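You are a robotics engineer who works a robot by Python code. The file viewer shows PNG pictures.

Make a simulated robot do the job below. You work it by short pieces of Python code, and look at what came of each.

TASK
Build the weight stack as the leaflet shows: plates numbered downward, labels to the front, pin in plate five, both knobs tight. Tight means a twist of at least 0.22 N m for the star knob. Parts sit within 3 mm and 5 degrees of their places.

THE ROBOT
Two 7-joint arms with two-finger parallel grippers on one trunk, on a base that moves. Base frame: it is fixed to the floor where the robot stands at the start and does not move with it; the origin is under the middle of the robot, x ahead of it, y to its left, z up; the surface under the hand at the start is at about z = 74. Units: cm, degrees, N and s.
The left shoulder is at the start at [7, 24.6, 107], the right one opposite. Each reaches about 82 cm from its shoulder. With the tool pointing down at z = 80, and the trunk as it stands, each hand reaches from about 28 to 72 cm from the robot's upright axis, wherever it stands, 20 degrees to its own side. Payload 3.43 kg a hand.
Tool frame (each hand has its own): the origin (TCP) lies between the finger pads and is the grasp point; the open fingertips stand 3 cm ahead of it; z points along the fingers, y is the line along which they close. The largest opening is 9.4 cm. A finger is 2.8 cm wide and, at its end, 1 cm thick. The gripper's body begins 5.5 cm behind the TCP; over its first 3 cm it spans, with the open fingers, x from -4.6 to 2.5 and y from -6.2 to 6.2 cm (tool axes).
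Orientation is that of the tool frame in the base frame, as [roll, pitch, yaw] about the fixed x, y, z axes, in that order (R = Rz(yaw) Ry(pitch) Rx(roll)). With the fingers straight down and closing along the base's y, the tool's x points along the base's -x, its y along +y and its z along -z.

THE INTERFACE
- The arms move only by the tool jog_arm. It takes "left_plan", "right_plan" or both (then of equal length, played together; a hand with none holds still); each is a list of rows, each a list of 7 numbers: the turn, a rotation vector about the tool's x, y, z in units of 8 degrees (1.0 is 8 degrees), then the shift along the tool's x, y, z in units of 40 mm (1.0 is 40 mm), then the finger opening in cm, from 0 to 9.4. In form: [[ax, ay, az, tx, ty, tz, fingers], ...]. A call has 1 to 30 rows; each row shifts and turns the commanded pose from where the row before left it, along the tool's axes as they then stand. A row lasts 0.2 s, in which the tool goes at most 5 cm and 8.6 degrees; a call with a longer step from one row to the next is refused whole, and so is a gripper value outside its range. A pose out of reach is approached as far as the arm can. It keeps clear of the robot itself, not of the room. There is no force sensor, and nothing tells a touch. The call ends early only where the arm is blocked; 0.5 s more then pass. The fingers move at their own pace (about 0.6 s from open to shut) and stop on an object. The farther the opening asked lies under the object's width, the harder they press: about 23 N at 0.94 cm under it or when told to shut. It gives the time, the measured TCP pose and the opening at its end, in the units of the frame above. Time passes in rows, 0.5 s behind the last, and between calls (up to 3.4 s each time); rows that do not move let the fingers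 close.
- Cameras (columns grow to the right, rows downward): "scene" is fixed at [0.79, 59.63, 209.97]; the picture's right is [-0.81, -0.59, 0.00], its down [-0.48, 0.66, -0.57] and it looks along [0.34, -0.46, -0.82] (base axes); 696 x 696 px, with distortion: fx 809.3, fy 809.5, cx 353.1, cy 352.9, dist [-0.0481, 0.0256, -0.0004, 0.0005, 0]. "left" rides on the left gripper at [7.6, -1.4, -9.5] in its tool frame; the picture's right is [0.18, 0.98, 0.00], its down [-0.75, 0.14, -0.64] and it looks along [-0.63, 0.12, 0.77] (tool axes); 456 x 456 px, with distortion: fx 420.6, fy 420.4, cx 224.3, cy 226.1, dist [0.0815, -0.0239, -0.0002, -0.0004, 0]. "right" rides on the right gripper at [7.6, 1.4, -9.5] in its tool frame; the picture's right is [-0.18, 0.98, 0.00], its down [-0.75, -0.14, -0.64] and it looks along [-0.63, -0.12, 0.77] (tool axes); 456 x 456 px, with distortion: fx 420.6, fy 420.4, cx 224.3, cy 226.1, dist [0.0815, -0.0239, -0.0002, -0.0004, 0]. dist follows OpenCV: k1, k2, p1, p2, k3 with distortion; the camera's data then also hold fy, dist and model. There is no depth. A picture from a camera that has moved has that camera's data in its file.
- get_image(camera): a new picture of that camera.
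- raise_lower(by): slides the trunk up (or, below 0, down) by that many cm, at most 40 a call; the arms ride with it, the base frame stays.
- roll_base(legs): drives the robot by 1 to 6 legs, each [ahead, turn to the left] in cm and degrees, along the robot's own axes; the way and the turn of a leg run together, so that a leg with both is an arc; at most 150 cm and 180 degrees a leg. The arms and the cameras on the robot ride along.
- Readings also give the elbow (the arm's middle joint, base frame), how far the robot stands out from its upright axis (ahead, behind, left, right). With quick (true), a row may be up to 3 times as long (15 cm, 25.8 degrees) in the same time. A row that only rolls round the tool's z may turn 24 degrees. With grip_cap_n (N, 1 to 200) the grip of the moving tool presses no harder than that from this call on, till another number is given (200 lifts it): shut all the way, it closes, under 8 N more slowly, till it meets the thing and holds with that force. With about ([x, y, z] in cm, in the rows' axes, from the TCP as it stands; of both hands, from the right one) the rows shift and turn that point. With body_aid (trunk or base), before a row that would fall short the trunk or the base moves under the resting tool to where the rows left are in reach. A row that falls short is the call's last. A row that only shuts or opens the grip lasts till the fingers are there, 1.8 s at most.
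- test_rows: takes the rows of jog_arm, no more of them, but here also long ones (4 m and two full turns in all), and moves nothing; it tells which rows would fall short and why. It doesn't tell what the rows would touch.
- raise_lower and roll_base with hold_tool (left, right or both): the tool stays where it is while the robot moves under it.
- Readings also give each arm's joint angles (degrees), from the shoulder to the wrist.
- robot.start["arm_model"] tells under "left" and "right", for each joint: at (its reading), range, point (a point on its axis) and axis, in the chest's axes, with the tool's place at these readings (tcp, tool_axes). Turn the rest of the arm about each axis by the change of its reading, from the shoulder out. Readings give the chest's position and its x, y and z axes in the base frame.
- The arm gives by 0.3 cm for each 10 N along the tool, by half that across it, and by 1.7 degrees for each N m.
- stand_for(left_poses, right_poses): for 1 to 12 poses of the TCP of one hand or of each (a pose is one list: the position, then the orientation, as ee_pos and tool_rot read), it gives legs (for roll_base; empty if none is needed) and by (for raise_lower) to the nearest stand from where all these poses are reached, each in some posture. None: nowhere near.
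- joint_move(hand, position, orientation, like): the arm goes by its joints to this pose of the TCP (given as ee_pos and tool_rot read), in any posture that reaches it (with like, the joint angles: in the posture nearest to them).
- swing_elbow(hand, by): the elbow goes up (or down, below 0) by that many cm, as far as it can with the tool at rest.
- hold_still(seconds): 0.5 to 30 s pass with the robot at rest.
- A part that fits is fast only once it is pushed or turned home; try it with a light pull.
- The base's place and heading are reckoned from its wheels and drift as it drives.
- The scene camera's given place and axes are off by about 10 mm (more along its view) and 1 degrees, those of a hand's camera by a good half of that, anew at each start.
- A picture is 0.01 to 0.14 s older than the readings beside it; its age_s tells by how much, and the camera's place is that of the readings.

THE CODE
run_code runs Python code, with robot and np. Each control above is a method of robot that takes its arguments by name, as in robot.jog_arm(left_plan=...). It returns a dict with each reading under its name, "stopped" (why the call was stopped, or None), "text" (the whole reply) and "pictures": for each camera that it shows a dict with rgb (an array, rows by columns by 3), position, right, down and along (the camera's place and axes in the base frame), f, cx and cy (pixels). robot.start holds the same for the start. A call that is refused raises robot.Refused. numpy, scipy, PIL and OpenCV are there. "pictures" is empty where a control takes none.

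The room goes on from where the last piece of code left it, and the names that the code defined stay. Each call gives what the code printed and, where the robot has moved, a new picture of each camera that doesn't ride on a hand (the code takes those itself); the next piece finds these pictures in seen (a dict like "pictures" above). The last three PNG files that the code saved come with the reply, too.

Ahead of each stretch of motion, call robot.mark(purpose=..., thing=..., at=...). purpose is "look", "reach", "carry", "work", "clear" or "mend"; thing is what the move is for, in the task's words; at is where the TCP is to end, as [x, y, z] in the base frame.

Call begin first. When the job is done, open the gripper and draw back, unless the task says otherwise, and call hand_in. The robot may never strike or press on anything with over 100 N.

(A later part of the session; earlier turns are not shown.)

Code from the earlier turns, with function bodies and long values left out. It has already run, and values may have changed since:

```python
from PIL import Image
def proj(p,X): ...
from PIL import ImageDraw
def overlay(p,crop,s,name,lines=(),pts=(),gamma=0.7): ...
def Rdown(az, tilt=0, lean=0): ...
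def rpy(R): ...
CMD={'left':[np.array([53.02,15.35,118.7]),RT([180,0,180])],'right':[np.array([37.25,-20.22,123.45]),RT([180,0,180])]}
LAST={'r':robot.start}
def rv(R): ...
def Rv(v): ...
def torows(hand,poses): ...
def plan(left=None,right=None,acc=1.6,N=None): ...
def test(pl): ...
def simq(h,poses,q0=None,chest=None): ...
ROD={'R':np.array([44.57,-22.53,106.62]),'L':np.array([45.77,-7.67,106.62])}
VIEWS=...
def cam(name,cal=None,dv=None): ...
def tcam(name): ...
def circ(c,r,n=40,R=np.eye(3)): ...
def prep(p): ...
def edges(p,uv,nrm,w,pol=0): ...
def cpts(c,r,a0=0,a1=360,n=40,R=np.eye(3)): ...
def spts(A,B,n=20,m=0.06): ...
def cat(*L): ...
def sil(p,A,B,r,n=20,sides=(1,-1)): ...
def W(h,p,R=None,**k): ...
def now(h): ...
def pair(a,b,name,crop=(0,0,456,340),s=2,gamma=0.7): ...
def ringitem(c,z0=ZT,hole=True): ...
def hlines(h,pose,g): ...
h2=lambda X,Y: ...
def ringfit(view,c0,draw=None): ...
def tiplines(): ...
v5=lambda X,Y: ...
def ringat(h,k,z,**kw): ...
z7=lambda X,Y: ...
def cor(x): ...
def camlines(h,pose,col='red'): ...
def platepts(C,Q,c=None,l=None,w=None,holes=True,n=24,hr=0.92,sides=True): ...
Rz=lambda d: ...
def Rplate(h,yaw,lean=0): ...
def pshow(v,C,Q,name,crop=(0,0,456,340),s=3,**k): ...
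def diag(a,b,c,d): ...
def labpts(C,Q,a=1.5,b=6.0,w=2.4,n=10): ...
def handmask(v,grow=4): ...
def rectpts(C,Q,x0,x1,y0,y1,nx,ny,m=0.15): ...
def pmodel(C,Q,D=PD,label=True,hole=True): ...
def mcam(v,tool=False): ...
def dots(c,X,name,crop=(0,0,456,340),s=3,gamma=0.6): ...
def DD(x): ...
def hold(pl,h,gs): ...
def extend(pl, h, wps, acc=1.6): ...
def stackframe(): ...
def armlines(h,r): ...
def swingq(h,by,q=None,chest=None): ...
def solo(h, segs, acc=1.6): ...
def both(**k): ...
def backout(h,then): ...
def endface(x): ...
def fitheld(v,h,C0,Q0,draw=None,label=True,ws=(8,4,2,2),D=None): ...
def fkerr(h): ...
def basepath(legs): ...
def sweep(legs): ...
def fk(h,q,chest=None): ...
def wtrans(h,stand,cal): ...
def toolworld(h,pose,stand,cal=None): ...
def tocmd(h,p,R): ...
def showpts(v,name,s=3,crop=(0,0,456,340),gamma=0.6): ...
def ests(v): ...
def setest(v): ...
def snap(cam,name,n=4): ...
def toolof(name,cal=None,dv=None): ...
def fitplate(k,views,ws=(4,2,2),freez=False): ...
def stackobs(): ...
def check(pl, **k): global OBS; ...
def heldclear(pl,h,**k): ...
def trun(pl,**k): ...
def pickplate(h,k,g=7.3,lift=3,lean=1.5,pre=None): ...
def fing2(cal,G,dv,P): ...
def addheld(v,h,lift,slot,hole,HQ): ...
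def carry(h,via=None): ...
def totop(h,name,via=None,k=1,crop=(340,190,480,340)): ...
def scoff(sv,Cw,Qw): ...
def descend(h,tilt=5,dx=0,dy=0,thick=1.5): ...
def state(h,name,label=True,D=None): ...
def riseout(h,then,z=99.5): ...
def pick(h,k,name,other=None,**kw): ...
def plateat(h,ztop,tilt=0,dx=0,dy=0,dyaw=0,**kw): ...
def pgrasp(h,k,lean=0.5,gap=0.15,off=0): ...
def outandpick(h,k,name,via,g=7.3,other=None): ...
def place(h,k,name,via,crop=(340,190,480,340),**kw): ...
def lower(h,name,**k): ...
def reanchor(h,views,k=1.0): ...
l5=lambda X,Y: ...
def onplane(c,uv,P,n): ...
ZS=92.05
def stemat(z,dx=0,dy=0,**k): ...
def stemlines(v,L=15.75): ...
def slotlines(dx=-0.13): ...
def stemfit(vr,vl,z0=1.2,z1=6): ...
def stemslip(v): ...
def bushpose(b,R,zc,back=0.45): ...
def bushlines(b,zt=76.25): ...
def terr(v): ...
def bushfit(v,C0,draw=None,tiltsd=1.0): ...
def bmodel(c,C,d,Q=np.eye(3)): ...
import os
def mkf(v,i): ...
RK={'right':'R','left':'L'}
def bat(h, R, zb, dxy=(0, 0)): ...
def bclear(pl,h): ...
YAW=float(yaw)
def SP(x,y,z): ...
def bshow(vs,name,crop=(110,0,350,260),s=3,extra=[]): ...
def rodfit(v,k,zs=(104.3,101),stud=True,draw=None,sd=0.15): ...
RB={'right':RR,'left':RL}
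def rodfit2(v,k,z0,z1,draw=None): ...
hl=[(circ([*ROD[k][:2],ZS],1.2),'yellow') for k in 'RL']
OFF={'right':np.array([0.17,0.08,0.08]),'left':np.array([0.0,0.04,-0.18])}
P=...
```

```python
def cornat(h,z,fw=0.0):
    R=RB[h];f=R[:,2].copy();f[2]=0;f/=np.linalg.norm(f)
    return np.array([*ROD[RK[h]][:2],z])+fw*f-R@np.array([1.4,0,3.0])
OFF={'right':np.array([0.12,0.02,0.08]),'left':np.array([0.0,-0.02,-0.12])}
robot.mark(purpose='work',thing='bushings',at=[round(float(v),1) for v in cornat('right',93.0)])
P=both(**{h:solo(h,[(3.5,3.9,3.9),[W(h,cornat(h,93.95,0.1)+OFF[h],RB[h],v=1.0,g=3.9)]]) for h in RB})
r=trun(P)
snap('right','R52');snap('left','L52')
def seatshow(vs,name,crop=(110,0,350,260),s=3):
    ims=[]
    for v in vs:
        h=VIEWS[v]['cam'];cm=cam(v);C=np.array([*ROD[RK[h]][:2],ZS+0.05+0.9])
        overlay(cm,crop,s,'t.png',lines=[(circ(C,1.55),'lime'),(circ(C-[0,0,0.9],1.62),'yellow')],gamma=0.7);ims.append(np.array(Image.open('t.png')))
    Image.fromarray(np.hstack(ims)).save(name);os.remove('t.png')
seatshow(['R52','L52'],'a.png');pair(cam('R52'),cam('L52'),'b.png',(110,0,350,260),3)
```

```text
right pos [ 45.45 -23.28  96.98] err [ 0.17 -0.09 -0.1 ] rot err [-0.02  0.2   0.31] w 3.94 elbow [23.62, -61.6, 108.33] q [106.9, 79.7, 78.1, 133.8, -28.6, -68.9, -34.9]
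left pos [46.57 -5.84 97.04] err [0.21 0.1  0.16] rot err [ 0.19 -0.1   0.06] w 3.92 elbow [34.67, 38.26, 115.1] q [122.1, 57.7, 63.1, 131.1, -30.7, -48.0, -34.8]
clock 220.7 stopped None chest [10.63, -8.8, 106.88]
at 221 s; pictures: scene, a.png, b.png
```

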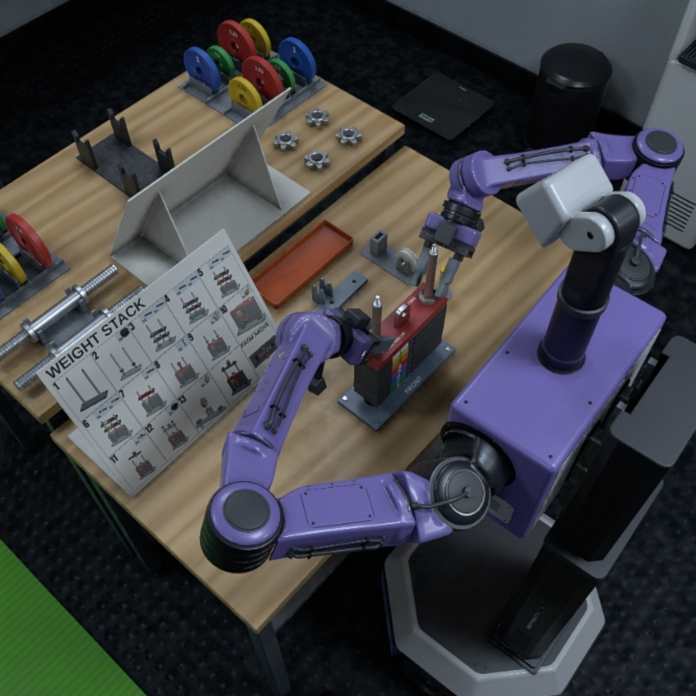

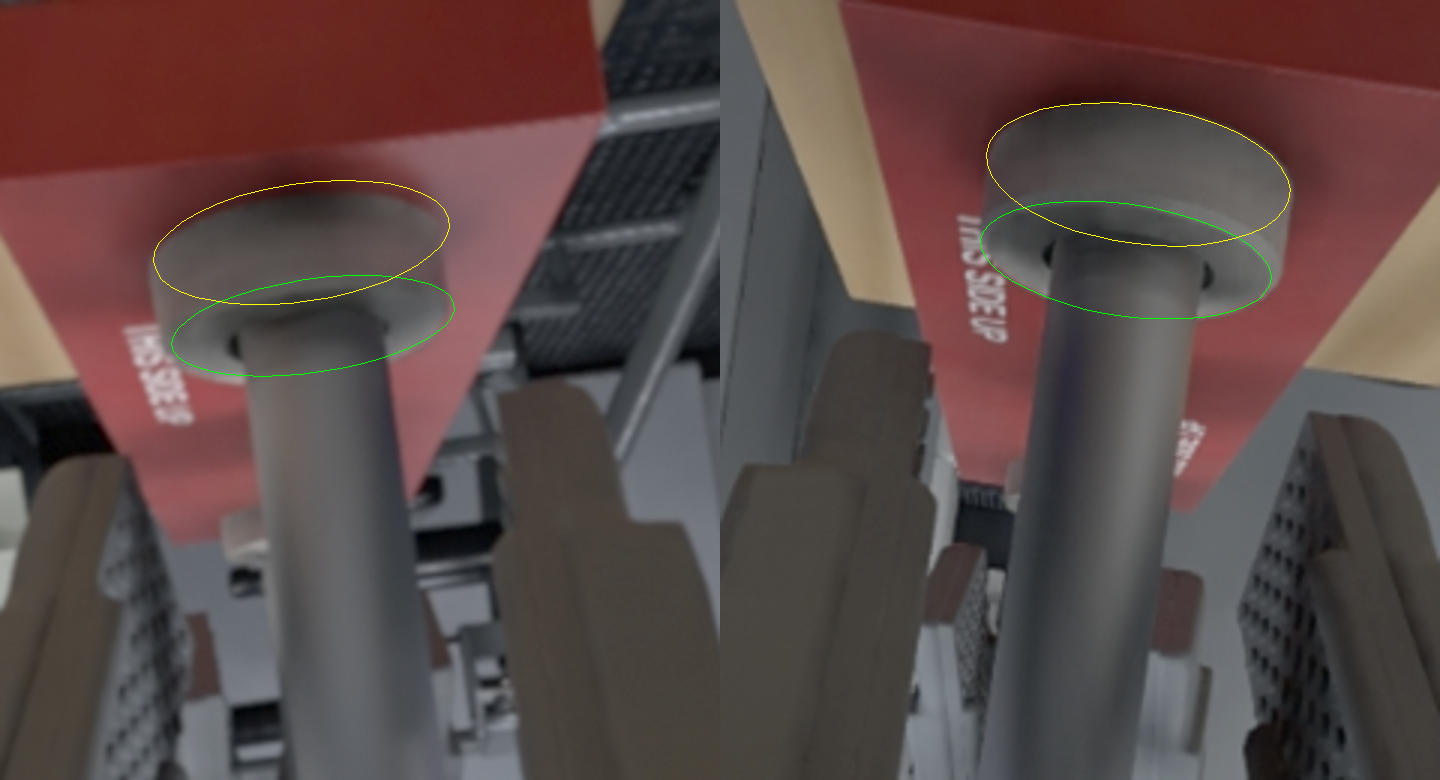

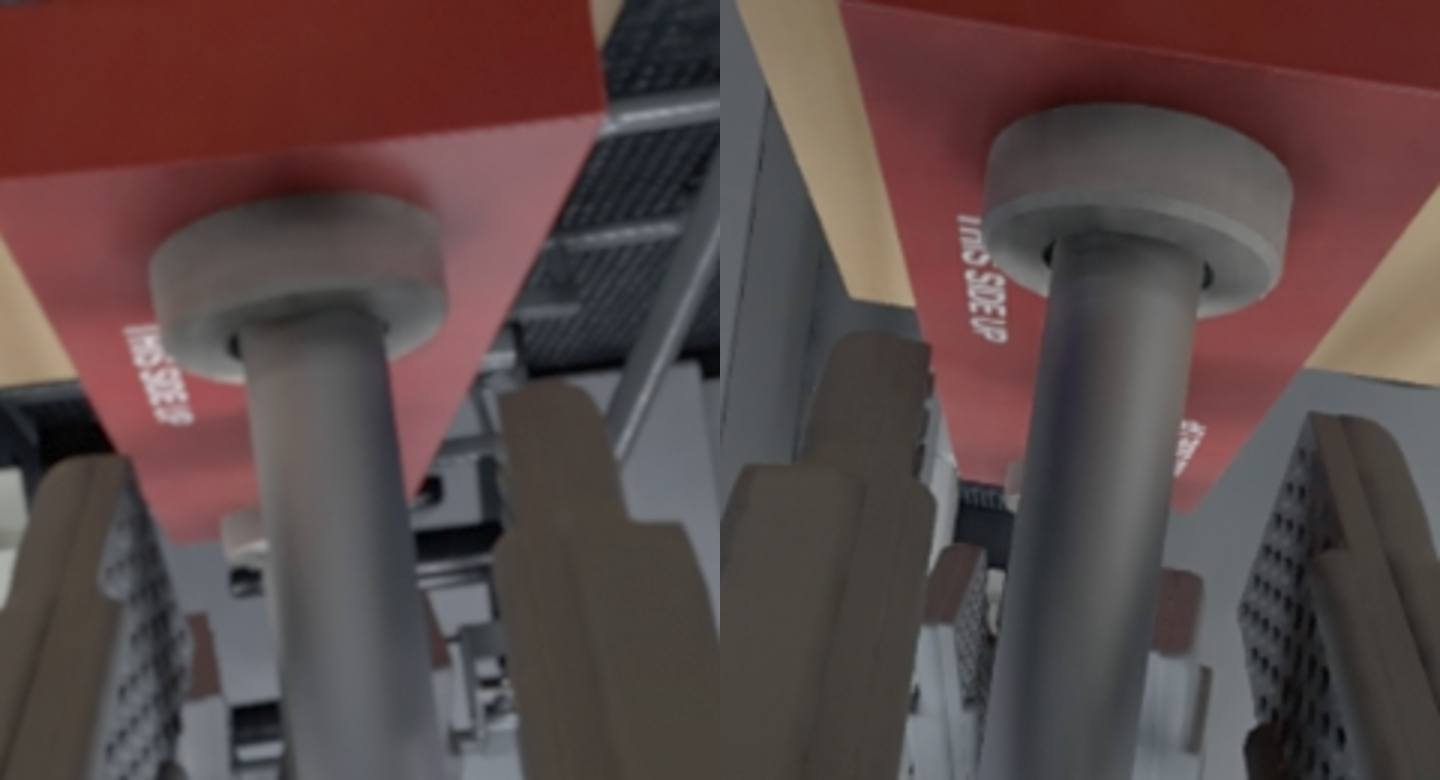

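```python
for v,k in (('R52','R'),('L52','L')):
    t,R=toolof(v);print(k,t+R@[1.4,0,3]-[*ROD[k][:2],0],rodfit2(v,k,93.6,98))
OFF={'right':np.array([0.02,0.02,0.1]),'left':np.array([-0.06,-0.02,-0.12])}
P=both(**{h:solo(h,[[W(h,cornat(h,93.5,0.1)+OFF[h],RB[h],v=0.2,g=2.2,b=0.01),W(h,cornat(h,92.45,0.1)+OFF[h],RB[h],v=0.3,g=2.2)]]) for h in RB})
print(len(P['left']))
r=trun(P)
snap('right','R53');snap('left','L53')
for v,k in (('R53','R'),('L53','L')):
    t,R=toolof(v);print(k,t+R@[1.4,0,3]-[*ROD[k][:2],0],terr(v))
seatshow(['R53','L53'],'a.png');pair(cam('R53'),cam('L53'),'b.png',(110,0,350,260),3)
```

```text
efit [-0.036, 0.794] n [43] med 0.21
R [ 0.19  0.   93.93] (array([0.04, 0.  ]), np.float64(0.7942537357765659))
efit [0.031, 0.805] n [48] med 0.24
L [ 0.15 -0.03 94.08] (array([ 0.03, -0.01]), np.float64(0.8046468171549965))
6
right pos [ 44.97 -23.34  96.02] err [-0.21 -0.15  0.42] rot err [ 0.31 -0.04  0.11] w 2.22 elbow [23.6, -62.01, 108.41] q [105.9, 80.3, 77.0, 134.3, -30.0, -67.4, -36.6]
left pos [46.35 -5.8  95.87] err [0.05 0.14 0.49] rot err [-0.24 -0.23  0.09] w 2.25 elbow [34.99, 37.97, 114.68] q [120.8, 57.8, 61.9, 131.5, -32.5, -46.1, -36.3]
clock 222.3 stopped None chest [10.5, -8.91, 106.88]
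R [-0.14 -0.06 92.9 ] [-0.14 -0.2   0.35]
L [-0.06 -0.05 92.87] [0.   0.08 0.54]
at 222 s; pictures: scene, a.png, b.png
```

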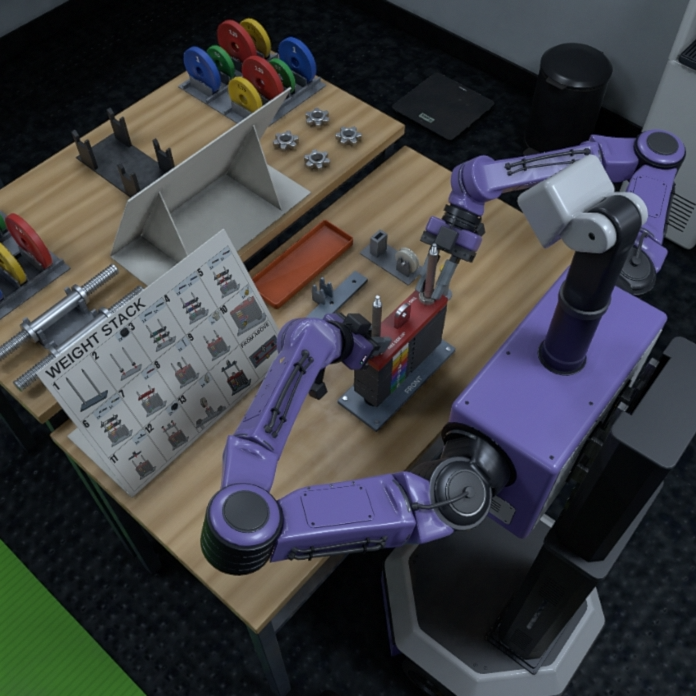

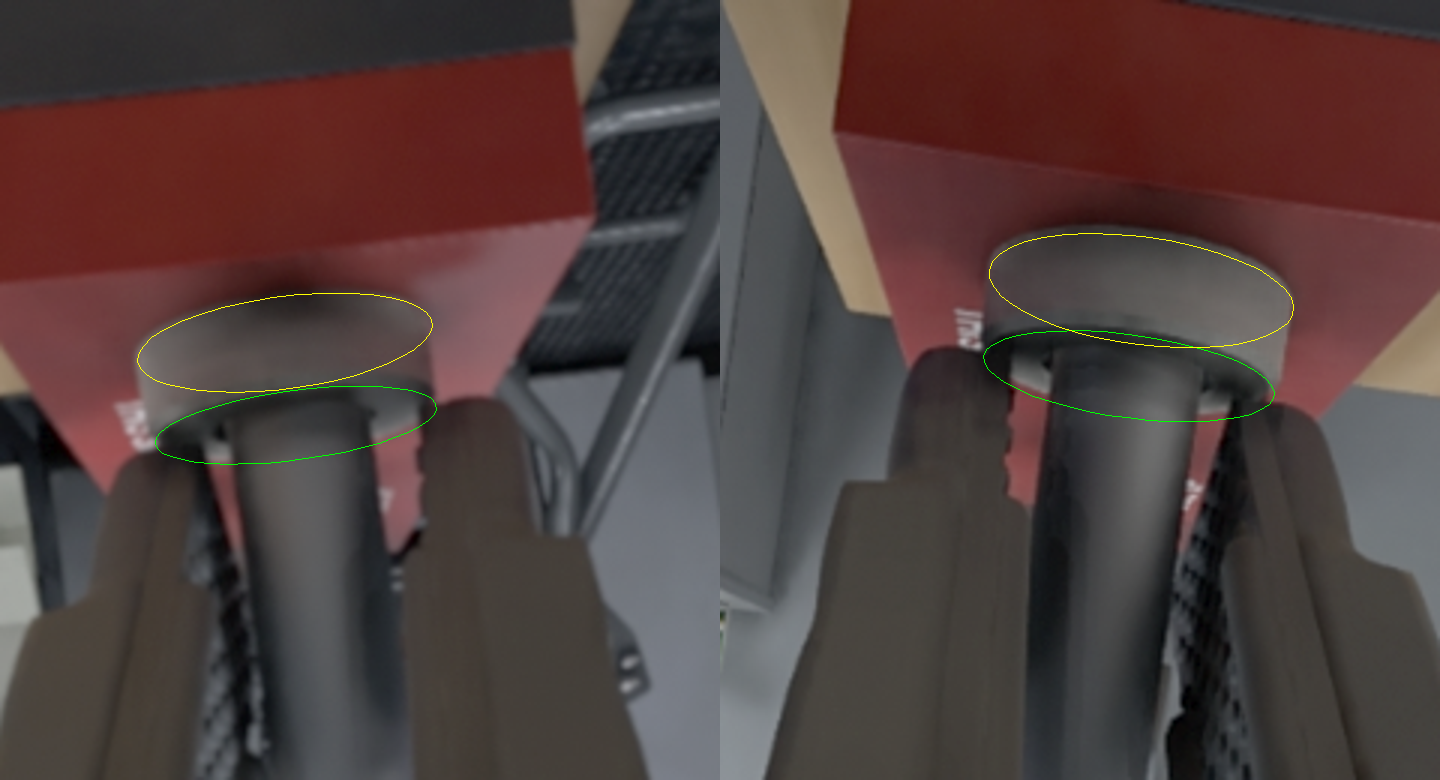

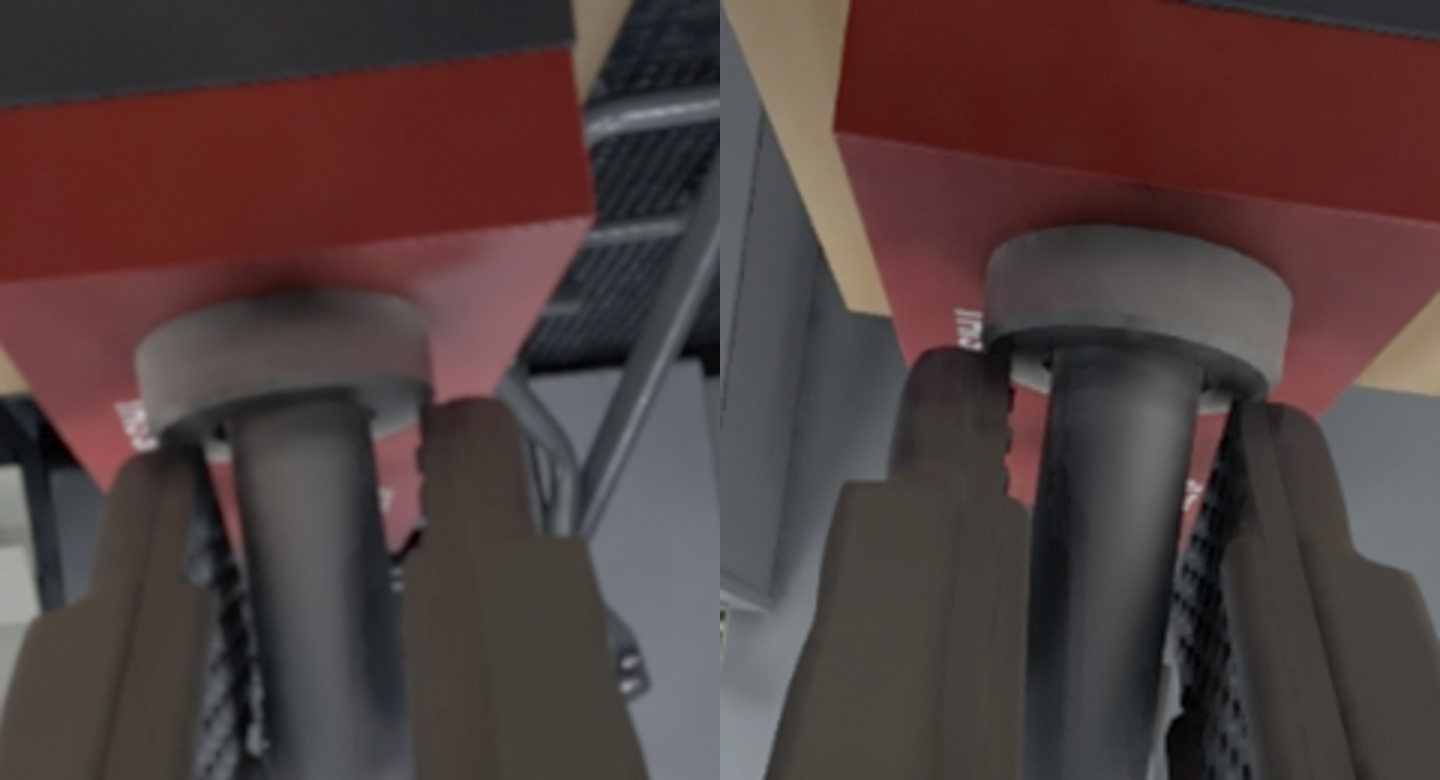

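```python
def bestviews(X,n=6,rad=2.0,skipscene=True):
    o=[]
    for v in VIEWS:
        if VIEWS[v]['cam']=='scene':continue
        try: cm=cam(v)
        except Exception as e: continue
        d=np.array(X)-cm['position']
        if d@cm['along']<3: continue
        uv=proj(cm,np.array(X,float))
        if 25<uv[0]<430 and 20<uv[1]<300: o.append((round(float(np.linalg.norm(d)),1),v,np.round(uv).tolist()))
    return sorted(o)[:n]
def tiles(X,vs,name,rad=3.5,S=450,gamma=0.65,lines=(),cols=4):
    ims=[]
    for v in vs:
        cm=cam(v);uv=proj(cm,np.array(X,float));r_=int(rad*cm['f']/((np.array(X)-cm['position'])@cm['along']))
        crop=(int(uv[0])-r_,int(uv[1])-r_,int(uv[0])+r_,int(uv[1])+r_)
        overlay(cm,crop,max(1,int(np.ceil(S/(2*r_)))),'t.png',lines=lines,gamma=gamma);im=Image.open('t.png').resize((S,S),Image.BICUBIC);ImageDraw.Draw(im).text((4,4),v,fill='yellow');ims.append(np.array(im))
    while len(ims)%cols and len(ims)>cols: ims.append(ims[0]*0)
    Image.fromarray(np.vstack([np.hstack(ims[i:i+cols]) for i in range(0,len(ims),cols)])).save(name);os.remove('t.png')
b1=bestviews([49.3,-37.7,80],8);b2=bestviews([67.5,-21.3,76],8);b3=bestviews([59.2,-1,75],8);print(b1,b2,b3,sep='\n')
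tiles([49.3,-37.7,79],[b[1] for b in b1],'a.png',5.5);tiles([67.5,-21.3,76],[b[1] for b in b2],'b.png',6);tiles([59.2,-1,75],[b[1] for b in b3],'c.png',6)
```

```text
[(27.8, 'R20', [158.0, 49.0]), (32.2, 'R12', [175.0, 187.0]), (32.3, 'R14', [176.0, 189.0]), (32.3, 'R15', [176.0, 189.0]), (32.3, 'R16', [173.0, 188.0]), (38.3, 'R17', [305.0, 267.0]), (43.3, 'L6', [222.0, 251.0]), (46.3, 'L51', [295.0, 97.0])]
[(17.0, 'R45', [47.0, 201.0]), (17.0, 'R46', [47.0, 201.0]), (20.2, 'R44', [78.0, 116.0]), (41.0, 'L45', [370.0, 232.0]), (41.0, 'L46', [370.0, 232.0]), (42.9, 'R43', [218.0, 275.0]), (43.9, 'L44', [362.0, 191.0]), (50.1, 'L39', [344.0, 32.0])]
[(19.4, 'L45', [412.0, 175.0]), (19.4, 'L46', [412.0, 175.0]), (22.9, 'L44', [392.0, 96.0]), (30.9, 'R45', [386.0, 171.0]), (30.9, 'R46', [386.0, 171.0]), (34.3, 'R44', [375.0, 124.0]), (34.5, 'R25', [107.0, 289.0]), (35.1, 'R27', [111.0, 275.0])]
at 222 s; pictures: a.png, b.png, c.png
```

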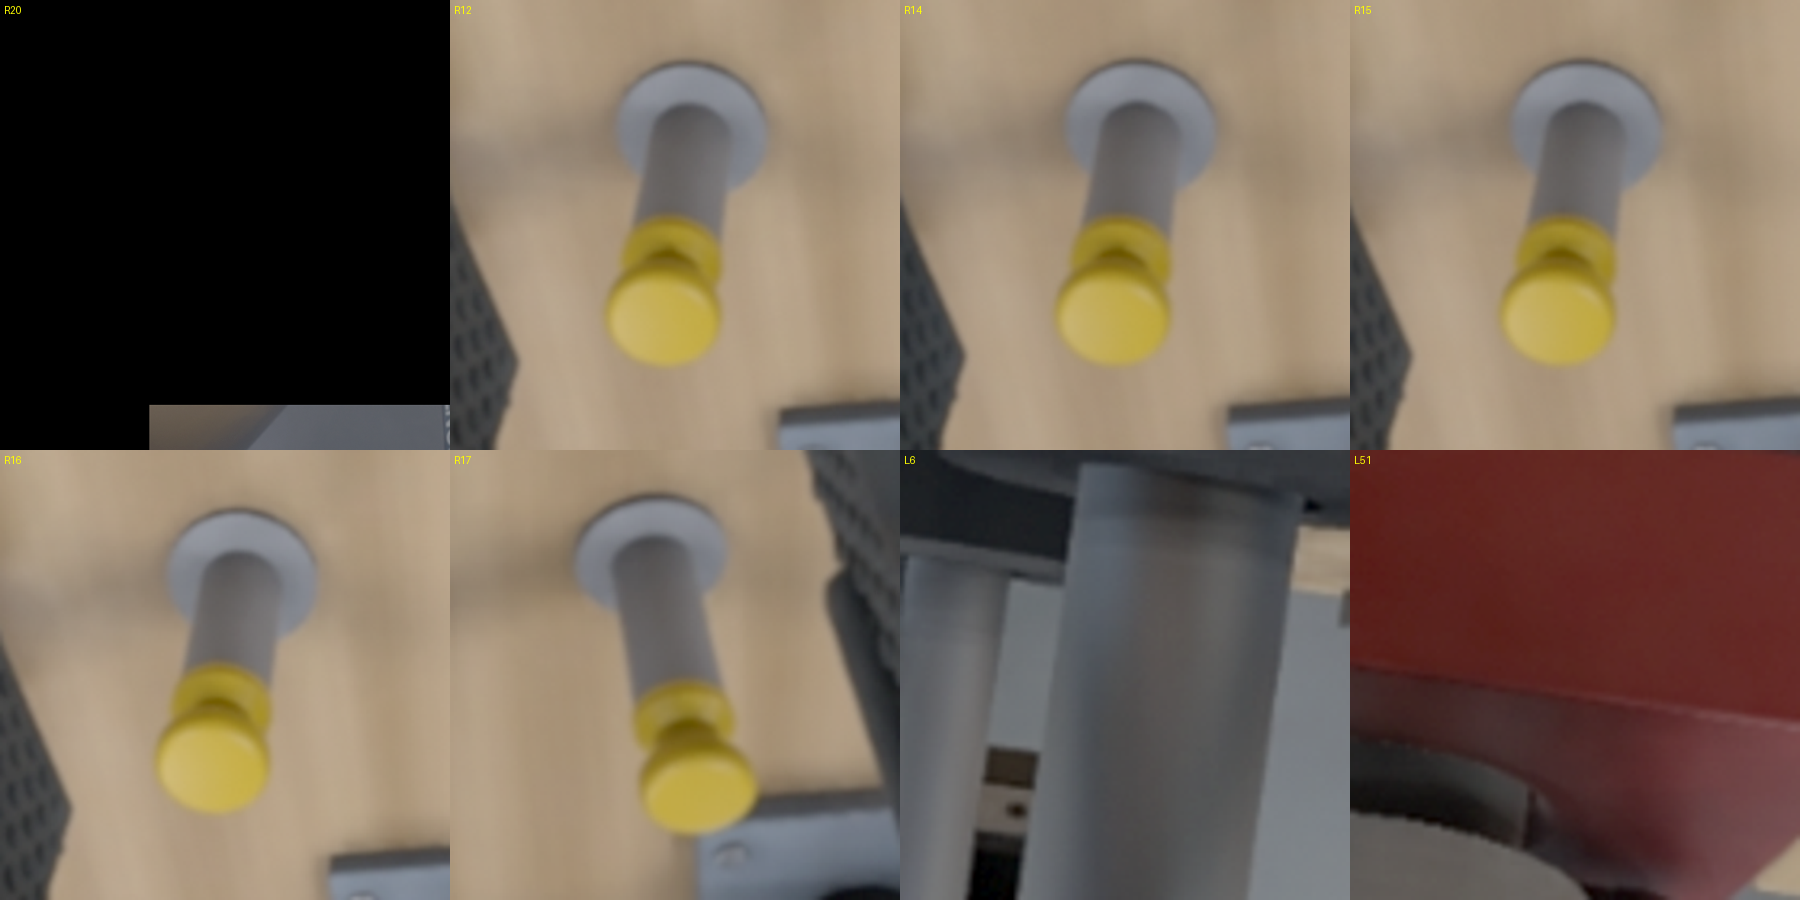

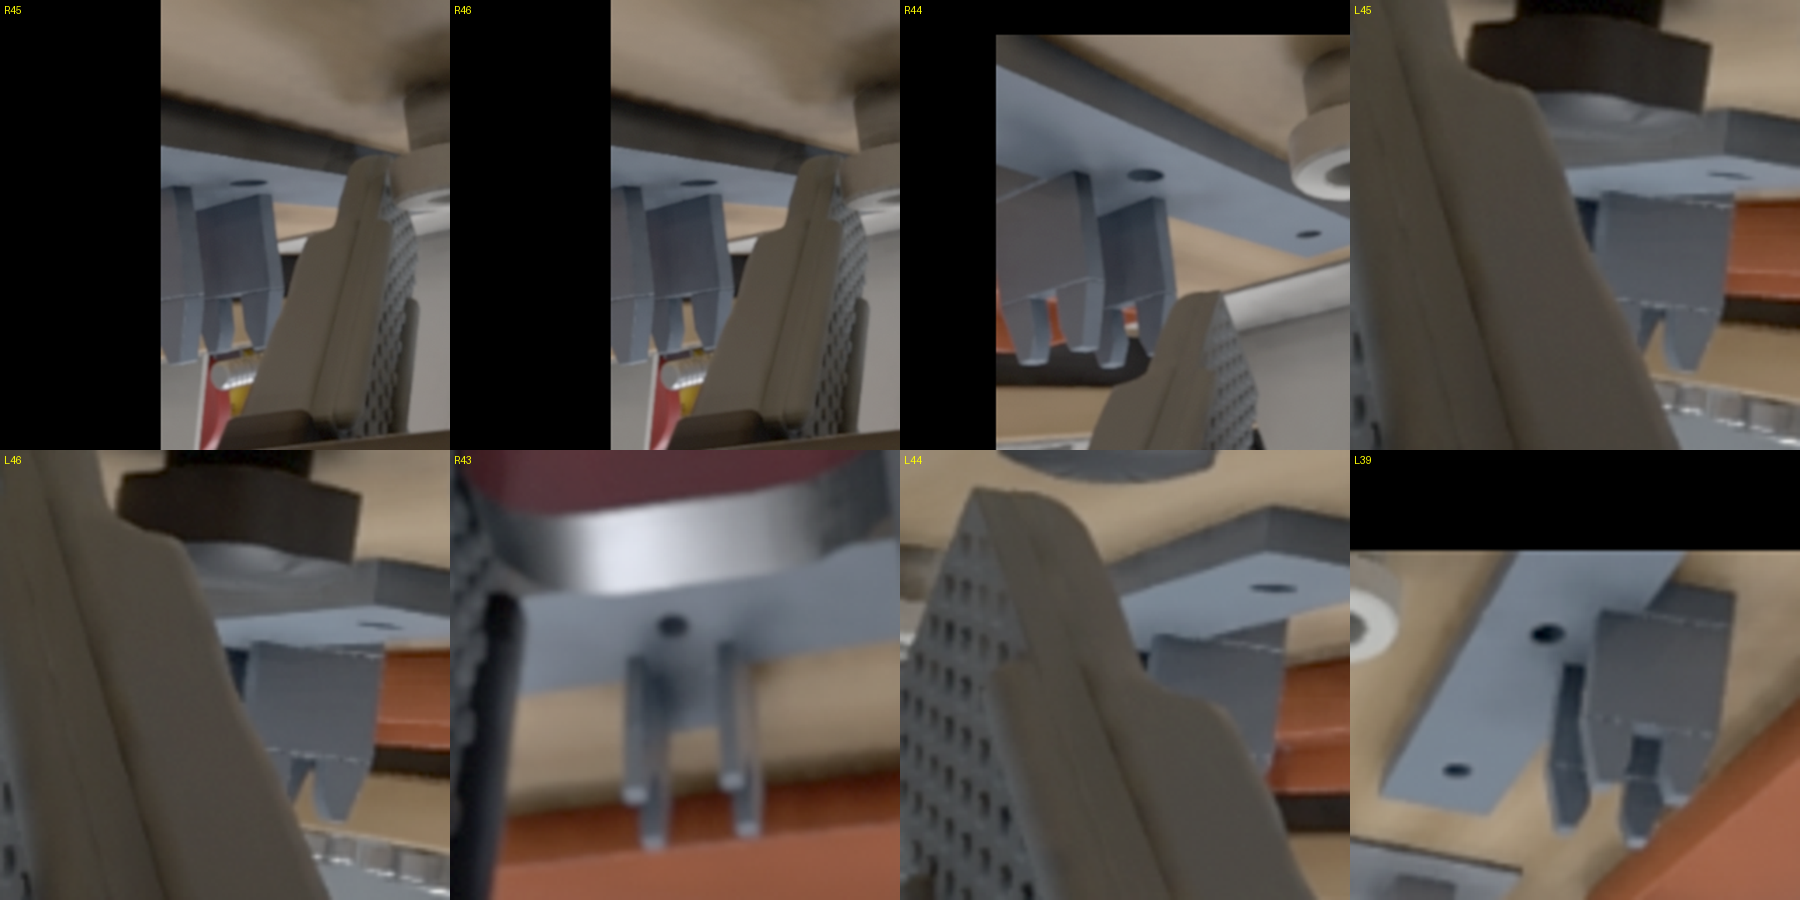

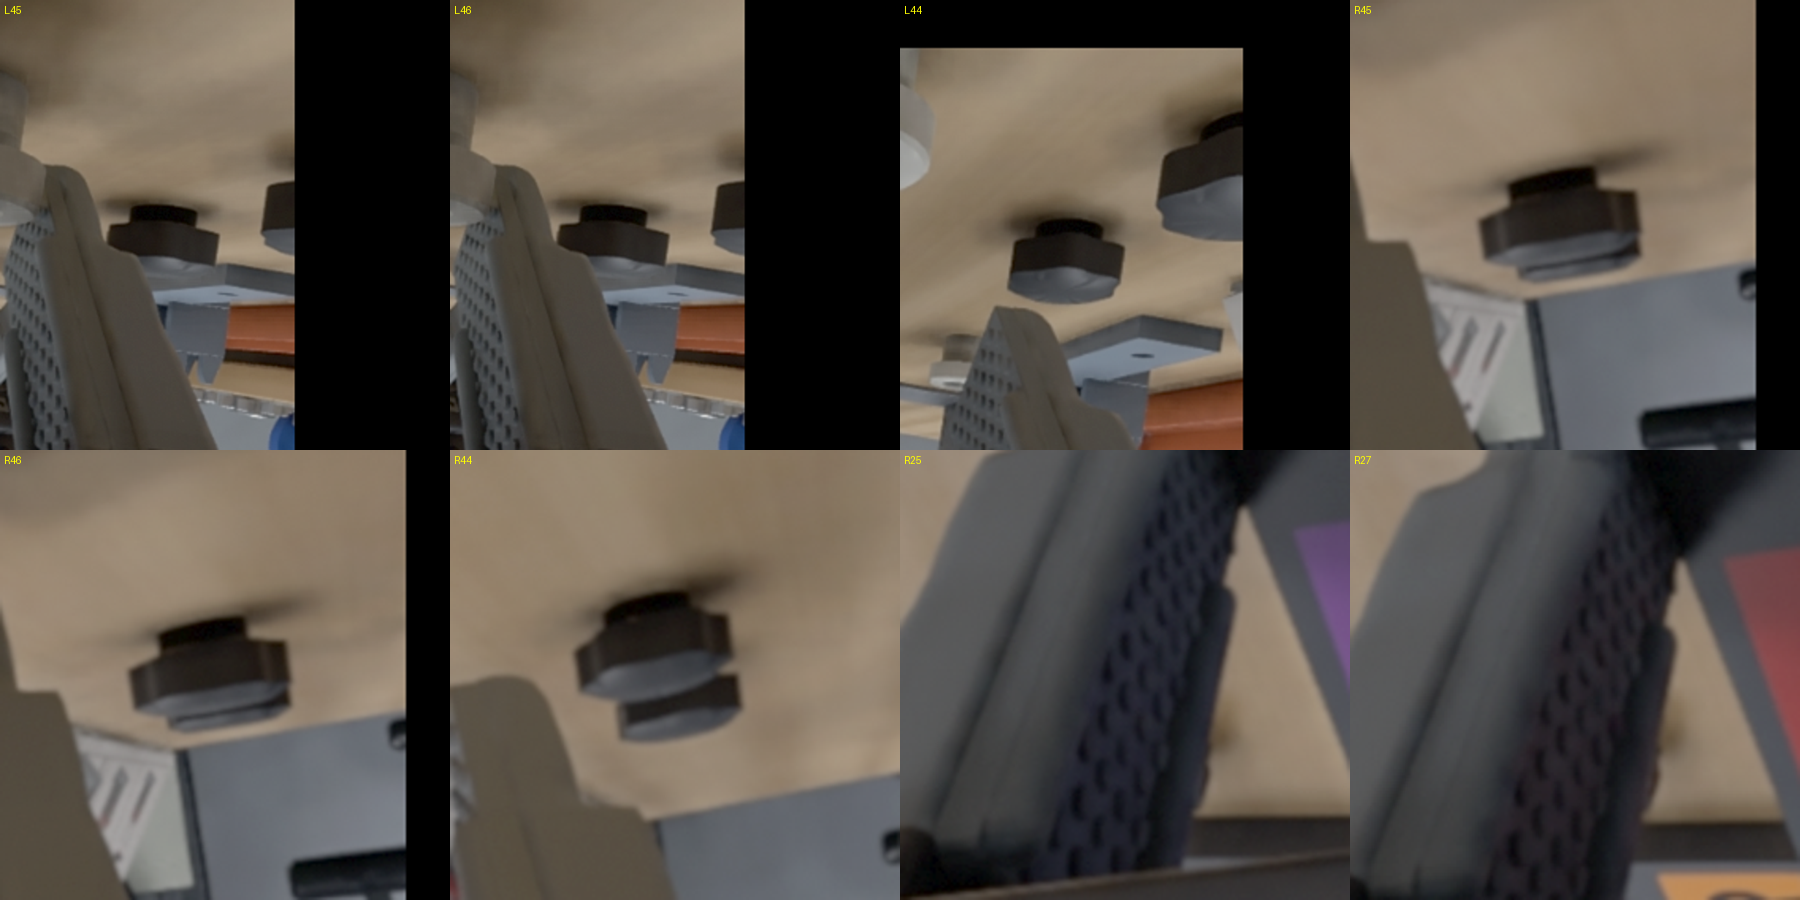

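```python
def Rx_(a): return Rv(np.radians([a,0,0]))
def Ry_(a): return Rv(np.radians([0,a,0]))
HC=np.array([0.3,0,1.9])
def pinplan(al,phi,azp=-90,verbose=True):
    Rp=Rdown(azp,-al);Ri=Rz(YAW)@Rx_(-phi)@Ry_(-90)@Rdown(-90,-al)
    head=np.array([49.3,-37.7,82.0]);tp=head-Rp@HC
    p0,R0=now('right');f=R0[:,2].copy();f[2]=0;f/=np.linalg.norm(f)
    ti=lambda x:SP(x,0,82.9)-Ri@HC
    Rm=Rp@Rv(0.5*rv(Rp.T@Ri))
    segs=[[W('right',p0+[0,0,1],R0,g=3.2,b=1),W('right',p0+[0,0,1]-5*f,R0,b=4),W('right',tp+[0,0,4]-Rp[:,2]*1,Rp,g=4.2,b=2),W('right',tp,Rp)],
          [W('right',tp+[0,0,7.5],Rp,b=2,g=1.2),W('right',[36,-30,88],Rm,b=5),W('right',ti(-11.5),Ri,b=1),W('right',ti(-4.6),Ri)]]
    ps=solo('right',segs);return {'right':ps},Rp,Ri
for al,phi in ((30,0),(30,20),(40,0),(40,15),(20,0)):
    P,Rp,Ri=pinplan(al,phi);print('---',al,phi);check(P,thr=1.5,skip=('rodR','pin'));o=simq('right',P['right']);
    print('  max q4',max(x[0][3] for x in o),'wrist min d',min(np.linalg.norm(p-19*R[:,2]-[17,-33.7,107]) for p,R,g in P['right']));test(P)
```

```text
--- 30 0
right 26 rows; near: {('finger', 'stack'): (0.2, 25)}
  q end [ -66.    147.    135.15  144.   -164.   -164.   -161.99] elbow [ 38.18 -51.92 114.4 ] max ik err 40.32
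  max q4 144.0 wrist min d 11.344351059653157
26 rows: right hand would fall short: row 15, 16, 17, 18, 19, 20, 21, 22, 23 (row 15: joint 4 at its end (1 is at the shoulder); short by 2.9 cm and 8.0 degrees; another posture of the arm reaches the last pose; with body_aid the robot looks for a place from which the rows are in reach)
--- 30 20
right 26 rows; near: {('finger', 'stack'): (0.2, 25)}
  q end [ 124.38  147.    -27.66  143.78 -127.75   13.33 -169.9 ] elbow [ -2.89 -47.75  90.59] max ik err 14.24
  max q4 143.78497401861483 wrist min d 10.25251150692726
26 rows: right hand would fall short: row 15, 16, 17, 18, 19, 20, 21, 22, 23 (row 15: joint 4 at its end (1 is at the shoulder); short by 2.8 cm and 8.0 degrees; the last pose is in reach with the trunk moved by 5.0 cm; with body_aid the robot looks for a place from which the rows are in reach)
--- 40 0
right 26 rows; near: {('finger', 'stack'): (0.15, 25)}
  q end [ 130.81  145.99  -28.47  142.24 -134.33    8.86 -142.09] elbow [ -0.79 -48.22  88.72] max ik err 18.0
  max q4 143.45616576435614 wrist min d 13.92704983636593
26 rows: right hand would fall short: row 15, 16, 17, 18, 19, 20, 21, 22, 23 (row 15: joint 4 at its end (1 is at the shoulder); short by 1.6 cm and 4.0 degrees; another posture of the arm reaches the last pose; with body_aid the robot looks for a place from which the rows are in reach)
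--- 40 15
right 26 rows; near: {('finger', 'stack'): (0.15, 25)}
  q end [ 134.27  144.21  -30.92  139.79 -115.01   10.74 -172.  ] elbow [  0.57 -48.94  88.05] max ik err 16.28
  max q4 139.7852770069152 wrist min d 12.22191033282543
26 rows: right hand would fall short: row 15, 16, 17, 18, 19, 20, 21, 22, 23 (row 15: joint 4 at its end (1 is at the shoulder); short by 1.5 cm and 4.0 degrees; the last pose is in reach with the trunk moved by 5.0 cm; with body_aid the robot looks for a place from which the rows are in reach)
--- 20 0
right 26 rows; near: {('finger', 'stack'): (0.29, 25)}
  q end [ 135.43  147.    -42.53  137.02 -126.05   37.64 -172.  ] elbow [  0.05 -47.32  87.28] max ik err 38.19
  max q4 139.54471441121166 wrist min d 9.579805784859035
26 rows: right hand would fall short: row 14, 15, 16, 17, 18, 19, 20, 21, 22, 23 (row 14: joint 4 at its end (1 is at the shoulder); short by 0.9 cm and 2.0 degrees; another posture of the arm reaches the last pose; with body_aid the robot looks for a place from which the rows are in reach)
at 222 s; pictures: scene
```

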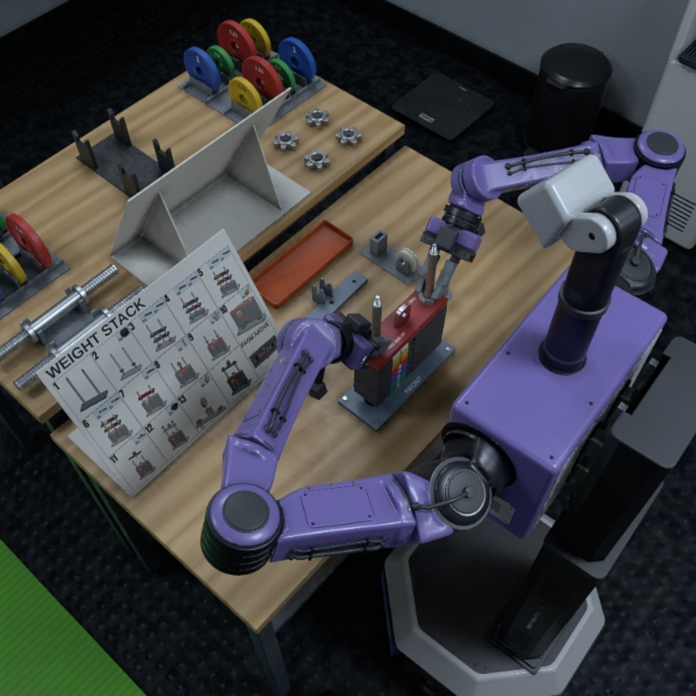

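```python
CH=np.array(LAST['r']['chest position'])
def pinsim(al,phi,dz,azp=-90,azi=0,show=True):
    Rp=Rdown(azp,-al);Ri=Rz(YAW)@Rx_(-phi)@Ry_(-90)@Rdown(-90,-al)
    head=np.array([49.3,-37.7,82.0]);tp=head-Rp@HC
    p0,R0=now('right');f=R0[:,2].copy();f[2]=0;f/=np.linalg.norm(f)
    ti=lambda x:SP(x,0,82.9)-Ri@HC
    Rm=Rp@Rv(0.5*rv(Rp.T@Ri))
    A=solo('right',[[W('right',p0+[0,0,1],R0,g=3.2,b=1),W('right',p0+[0,0,1]-5*f,R0,b=4),W('right',tp+[0,0,4]-Rp[:,2]*1,Rp,g=4.2,b=2),W('right',tp,Rp)]])
    qA=simq('right',A)[-1][0]
    sv=CMD['right'];CMD['right']=[A[-1][0]+[0,0,dz],A[-1][1]]
    B=solo('right',[[W('right',[38,-31,87],Rm,b=5,w=6),W('right',ti(-11.5),Ri,b=1,w=6),W('right',ti(-4.6),Ri,v=2)]]);CMD['right']=sv
    o=simq('right',B,qA,CH+[0,0,dz]);Q=np.array([x[0] for x in o])
    print(al,phi,dz,azp,'err',round(max(x[2] for x in o),2),'qmin',Q.min(0).round(),'qmax',Q.max(0).round(),'elbow',o[-5][1].round(),'qend',Q[-1].round(),'maxstep',np.abs(np.diff(Q,axis=0)).max().round())
    return A,B,o
for dz in (10,15,20):
    for al,phi in ((30,0),(30,20),(40,0),(40,20)):
        pinsim(al,phi,dz)
print(robot.start['text'][-2500:])
```

```text
30 0 10 -90 err 4.18 qmin [  85.   87.  -44.  121. -164.  -76. -154.] qmax [143. 147.  69. 142. -47.  42. -45.] elbow [ -1. -48.  98.] qend [ 143.  147.  -42.  121. -135.   35. -154.] maxstep 44.0
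30 20 10 -90 err 5.35 qmin [  86.   87.  -38.  121. -164.  -76. -172.] qmax [138. 146.  69. 142. -47.  31. -45.] elbow [ -2. -48. 100.] qend [ 138.  146.  -37.  126. -126.   26. -172.] maxstep 51.0
40 0 10 -90 err 1.28 qmin [  88.   89.  -43.  117. -150.  -73. -141.] qmax [145. 141.  68. 144. -37.  36. -58.] elbow [  2. -51.  99.] qend [ 145.  141.  -40.  122. -144.   28. -136.] maxstep 16.0
40 20 10 -90 err 3.81 qmin [  89.   89.  -33.  117. -164.  -73. -172.] qmax [136. 146.  68. 141. -37.  14. -58.] elbow [ -4. -48. 102.] qend [ 136.  146.  -31.  130. -118.   10. -172.] maxstep 37.0
30 0 15 -90 err 1.8 qmin [  87.   87.  -48.  110. -164.  -76. -150.] qmax [150. 147.  69. 143. -47.  49. -30.] elbow [  1. -47. 101.] qend [ 150.  147.  -48.  110. -139.   43. -150.] maxstep 46.0
30 20 15 -90 err 3.12 qmin [  86.   87.  -43.  116. -161.  -76. -172.] qmax [144. 147.  69. 144. -47.  37. -28.] elbow [ -1. -47. 103.] qend [ 144.  147.  -42.  116. -128.   31. -172.] maxstep 57.0
40 0 15 -90 err 0.02 qmin [  86.   89.  -42.  111. -162.  -72. -130.] qmax [147. 146.  68. 139. -37.  39. -58.] elbow [  2. -49. 102.] qend [ 147.  146.  -40.  111. -158.   32. -125.] maxstep 25.0
40 20 15 -90 err 0.98 qmin [  86.   89.  -40.  117. -163.  -73. -172.] qmax [142. 147.  68. 143. -37.  25. -45.] elbow [  0. -49. 104.] qend [ 142.  147.  -36.  121. -119.   15. -172.] maxstep 62.0
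30 0 20 -90 err 1.12 qmin [  86.   87.  -57.   98. -163.  -76. -151.] qmax [160. 147.  69. 139. -48.  58. -26.] elbow [  5. -47. 104.] qend [ 160.  147.  -57.   98. -139.   53. -149.] maxstep 48.0
30 20 20 -90 err 3.17 qmin [  84.   87.  -50.  106. -164.  -76. -172.] qmax [153. 147.  69. 141. -48.  44. -28.] elbow [  3. -47. 105.] qend [ 153.  147.  -50.  106. -128.   39. -172.] maxstep 58.0
40 0 20 -90 err 0.01 qmin [  22.   41.   34.   99. -122.  -72. -169.] qmax [ 97.  98.  68. 133. -37.  92. -58.] elbow [ 24. -51. 105.] qend [  29.   41.   65.   99. -116.   81. -162.] maxstep 16.0
40 20 20 -90 err 0.01 qmin [  83.   89.  -42.  110. -159.  -72. -159.] qmax [149. 147.  68. 135. -37.  27. -34.] elbow [  1. -47. 107.] qend [ 149.  147.  -42.  110. -132.   22. -159.] maxstep 47.0
clock: 0.0
left_ee_pos: [53.03, 15.36, 118.6]
left_tool_rot: [-179.9, -0.1, -179.9]
left_width: 9.4
left_joint angles: [155.2, 4.7, 24.3, 64.0, 24.9, -116.1, 58.3]
left_elbow: [21.66, 26.0, 132.37]
right_ee_pos: [37.27, -20.25, 123.46]
right_tool_rot: [-180.0, 0.0, 180.0]
right_width: 9.41
right_joint angles: [169.6, 37.6, 50.3, 94.5, 17.6, -135.3, 93.7]
right_elbow: [13.33, -40.7, 130.51]
trunk travel left (down, up): [-65.0, 19.0]
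robot x, y, heading: [-0.02, -0.19, 0.2]
stands out: [59.0, 27.2, 32.6, 48.5]
chest position: [-0.07, -0.01, 106.99]
chest axes: [[1.0, 0.0, -0.0001], [0.0, 1.0, 0.0001], [0.0001, -0.0001, 1.0]]
at 222 s; pictures: none, as the robot has not moved
```

```python
def ik(h,pose,q0,chest):
    q=np.array(q0,float);p,R,_,_=fk(h,q,chest)
    ps=[(p+(pose[0]-p)*u,R@Rv(rv(R.T@pose[1])*u),0) for u in np.linspace(0.1,1,10)]
    o=simq(h,ps,q,chest);return o[-1]
for al,phi in ((25,0),(30,0),(30,15),(35,10),(40,0)):
    dz=18.5;ch=CH+[0,0,dz];Rp=Rdown(-90,-al);Ri=Rz(YAW)@Rx_(-phi)@Ry_(-90)@Rdown(-90,-al)
    ti=lambda x:SP(x,0,82.9)-Ri@HC
    A,B,o=pinsim(al,phi,dz);qA=simq('right',A)[-1][0]
    qi,e,err=ik('right',tocmd('right',ti(-11.5),Ri),[29,41,65,99,64,-81,18],ch);qe,e2,err2=ik('right',tocmd('right',ti(-4.6),Ri),qi,ch)
    print('   qA',qA.round(),'qi',qi.round(),e.round(),'qe',qe.round())
    J=[fk('right',qA+(qi-qA)*u,ch) for u in np.linspace(0,1,13)]
    print('   path',[np.round(j[0]).astype(int).tolist() for j in J[::2]])
    ps=[(j[0],j[1],1.2) for j in J];o=simq('right',ps,qA,ch);print('   rows would give',o[-1][0].round(),round(max(x[2] for x in o),2))
    qs=swingq('right',-8,qA,ch);print('   swung',qs.round(),simq('right',B,qs,ch)[-1][0].round(),round(max(x[2] for x in simq('right',B,qs,ch)),2))
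```

```text
25 0 18.5 -90 err 3.56 qmin [  87.   86.  -61.  101. -164.  -78. -160.] qmax [161. 147.  70. 143. -52.  64. -16.] elbow [  5. -47. 102.] qend [ 161.  147.  -61.  101. -133.   59. -160.] maxstep 56.0
   qA [100.  85.  70. 122. -50. -80. -39.] qi [  2.  38.  84. 101. 107. -90.  55.] [ 17. -49. 101.] qe [  9.  38.  86. 101. 110. -83.  54.]
   path [[50, -38, 102], [42, -30, 99], [37, -23, 100], [36, -19, 101], [37, -16, 99], [37, -15, 93], [32, -14, 83]]
   rows would give [ 12.  36.  72. 101. 118. -99.  58.] 0.02
   swung [ 20.  80. 154. 122. -53. -91. -32.] [ 161.  147.  -60.  101. -133.   58. -159.] 2.63
30 0 18.5 -90 err 0.02 qmin [  86.   87.  -56.  102. -161.  -76. -152.] qmax [157. 147.  69. 141. -48.  57. -26.] elbow [  5. -48. 103.] qend [ 157.  147.  -54.  102. -140.   50. -149.] maxstep 67.0
   qA [ 99.  87.  69. 120. -46. -77. -45.] qi [  5.  40.  81. 102. 104. -86.  55.] [ 18. -50. 102.] qe [ 12.  41.  83. 102. 107. -79.  55.]
   path [[50, -38, 102], [43, -30, 100], [39, -24, 100], [37, -20, 100], [38, -17, 98], [37, -15, 92], [32, -14, 83]]
   rows would give [ 15.  38.  69. 102. 115. -95.  58.] 0.02
   swung [ 17.  83. 155. 120. -49. -85. -40.] [ 157.  147.  -54.  102. -140.   50. -149.] 0.02
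30 15 18.5 -90 err 2.95 qmin [  86.   87.  -50.  108. -164.  -76. -171.] qmax [152. 147.  69. 142. -48.  45. -18.] elbow [  2. -47. 104.] qend [ 152.  147.  -50.  108. -127.   40. -171.] maxstep 54.0
   qA [ 99.  87.  69. 120. -46. -77. -45.] qi [  4.  43.  82. 108. 110. -81.  34.] [ 18. -51. 102.] qe [ 11.  43.  85. 108. 114. -73.  32.]
   path [[50, -38, 102], [43, -30, 100], [38, -23, 101], [38, -19, 102], [39, -17, 100], [38, -15, 93], [32, -14, 83]]
   rows would give [ 15.  41.  70. 108. 120. -90.  37.] 0.02
   swung [ 17.  83. 155. 120. -49. -85. -40.] [ 152.  147.  -50.  108. -127.   40. -171.] 2.73
35 10 18.5 -90 err 0.01 qmin [  86.   88.  -46.  107. -161.  -74. -151.] qmax [150. 147.  68. 139. -43.  40. -25.] elbow [  2. -47. 104.] qend [ 150.  147.  -45.  107. -140.   34. -151.] maxstep 39.0
   qA [ 98.  88.  69. 118. -41. -75. -51.] qi [  9.  45.  79. 108. 106. -78.  41.] [ 19. -52. 103.] qe [ 15.  45.  82. 107. 109. -70.  41.]
   path [[50, -38, 102], [44, -30, 100], [40, -24, 101], [39, -20, 101], [39, -17, 98], [38, -16, 92], [32, -14, 83]]
   rows would give [ 19.  42.  67. 108. 116. -86.  44.] 0.02
   swung [ 13.  85. 156. 118. -44. -81. -47.] [ 151.  147.  -46.  107. -139.   34. -151.] 1.0
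40 0 18.5 -90 err 0.06 qmin [  23.   42.   34.  103. -121.  -72. -171.] qmax [ 97. 100.  68. 135. -37.  92. -58.] elbow [ 24. -52. 104.] qend [  30.   42.   65.  103. -115.   80. -164.] maxstep 28.0
   qA [ 97.  88.  68. 116. -35. -74. -57.] qi [ 13.  45.  75. 104.  99. -79.  58.] [ 20. -52. 103.] qe [ 20.  45.  78. 103. 101. -72.  59.]
   path [[50, -38, 102], [45, -31, 100], [41, -26, 99], [40, -21, 99], [39, -18, 96], [38, -16, 90], [32, -15, 83]]
   rows would give [ 23.  42.  63. 104. 109. -87.  60.] 0.01
   swung [ 14.  87. 153. 116. -38. -78. -54.] [   4.   46.   96.  103. -126.   61. -154.] 0.02
at 222 s; pictures: none, as the robot has not moved
```

```python
for al in (15,20,25,30):
    Ri=Rz(YAW)@Ry_(-90)@Rdown(-90,-al);d=np.array([np.sin(np.radians(al)),0,np.cos(np.radians(al))])
    tc=tcam('R53');print(al,'tip px',proj(tc,HC+7.2*d).round(),'hole px',proj(tc,HC+8*d).round())
    p,R=tocmd('right',SP(-11.5,0,82.9)-Ri@HC,Ri)
    print('  ',robot.stand_for(right_poses=[[*p,*rpy(R)]])['text'][:300])
    print('  ',robot.test_rows(right_plan=torows('right',[(p,R,2)]))['text'])
```

```text
15 tip px [212.  54.] hole px [211.  43.]
   legs: []
by: 0.0
   right hand would fall short: row 1 (row 1: joint 4 at its end (1 is at the shoulder); short by 18.3 cm and 87.0 degrees; another posture of the arm reaches the last pose; with body_aid the robot looks for a place from which the rows are in reach)
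20 tip px [209.  41.] hole px [208.  28.]
   legs: []
by: 0.0
   right hand would fall short: row 1 (row 1: joint 4 at its end (1 is at the shoulder); short by 18.2 cm and 86.0 degrees; another posture of the arm reaches the last pose; with body_aid the robot looks for a place from which the rows are in reach)
25 tip px [206.  27.] hole px [204.  13.]
   legs: []
by: 0.0
   right hand would fall short: row 1 (row 1: joint 4 at its end (1 is at the shoulder); short by 18.0 cm and 84.0 degrees; another posture of the arm reaches the last pose; with body_aid the robot looks for a place from which the rows are in reach)
30 tip px [202.  13.] hole px [201.  -3.]
   legs: []
by: 0.0
   right hand would fall short: row 1 (row 1: joint 4 at its end (1 is at the shoulder); short by 17.9 cm and 82.0 degrees; another posture of the arm reaches the last pose; with body_aid the robot looks for a place from which the rows are in reach)
at 222 s; pictures: scene
```

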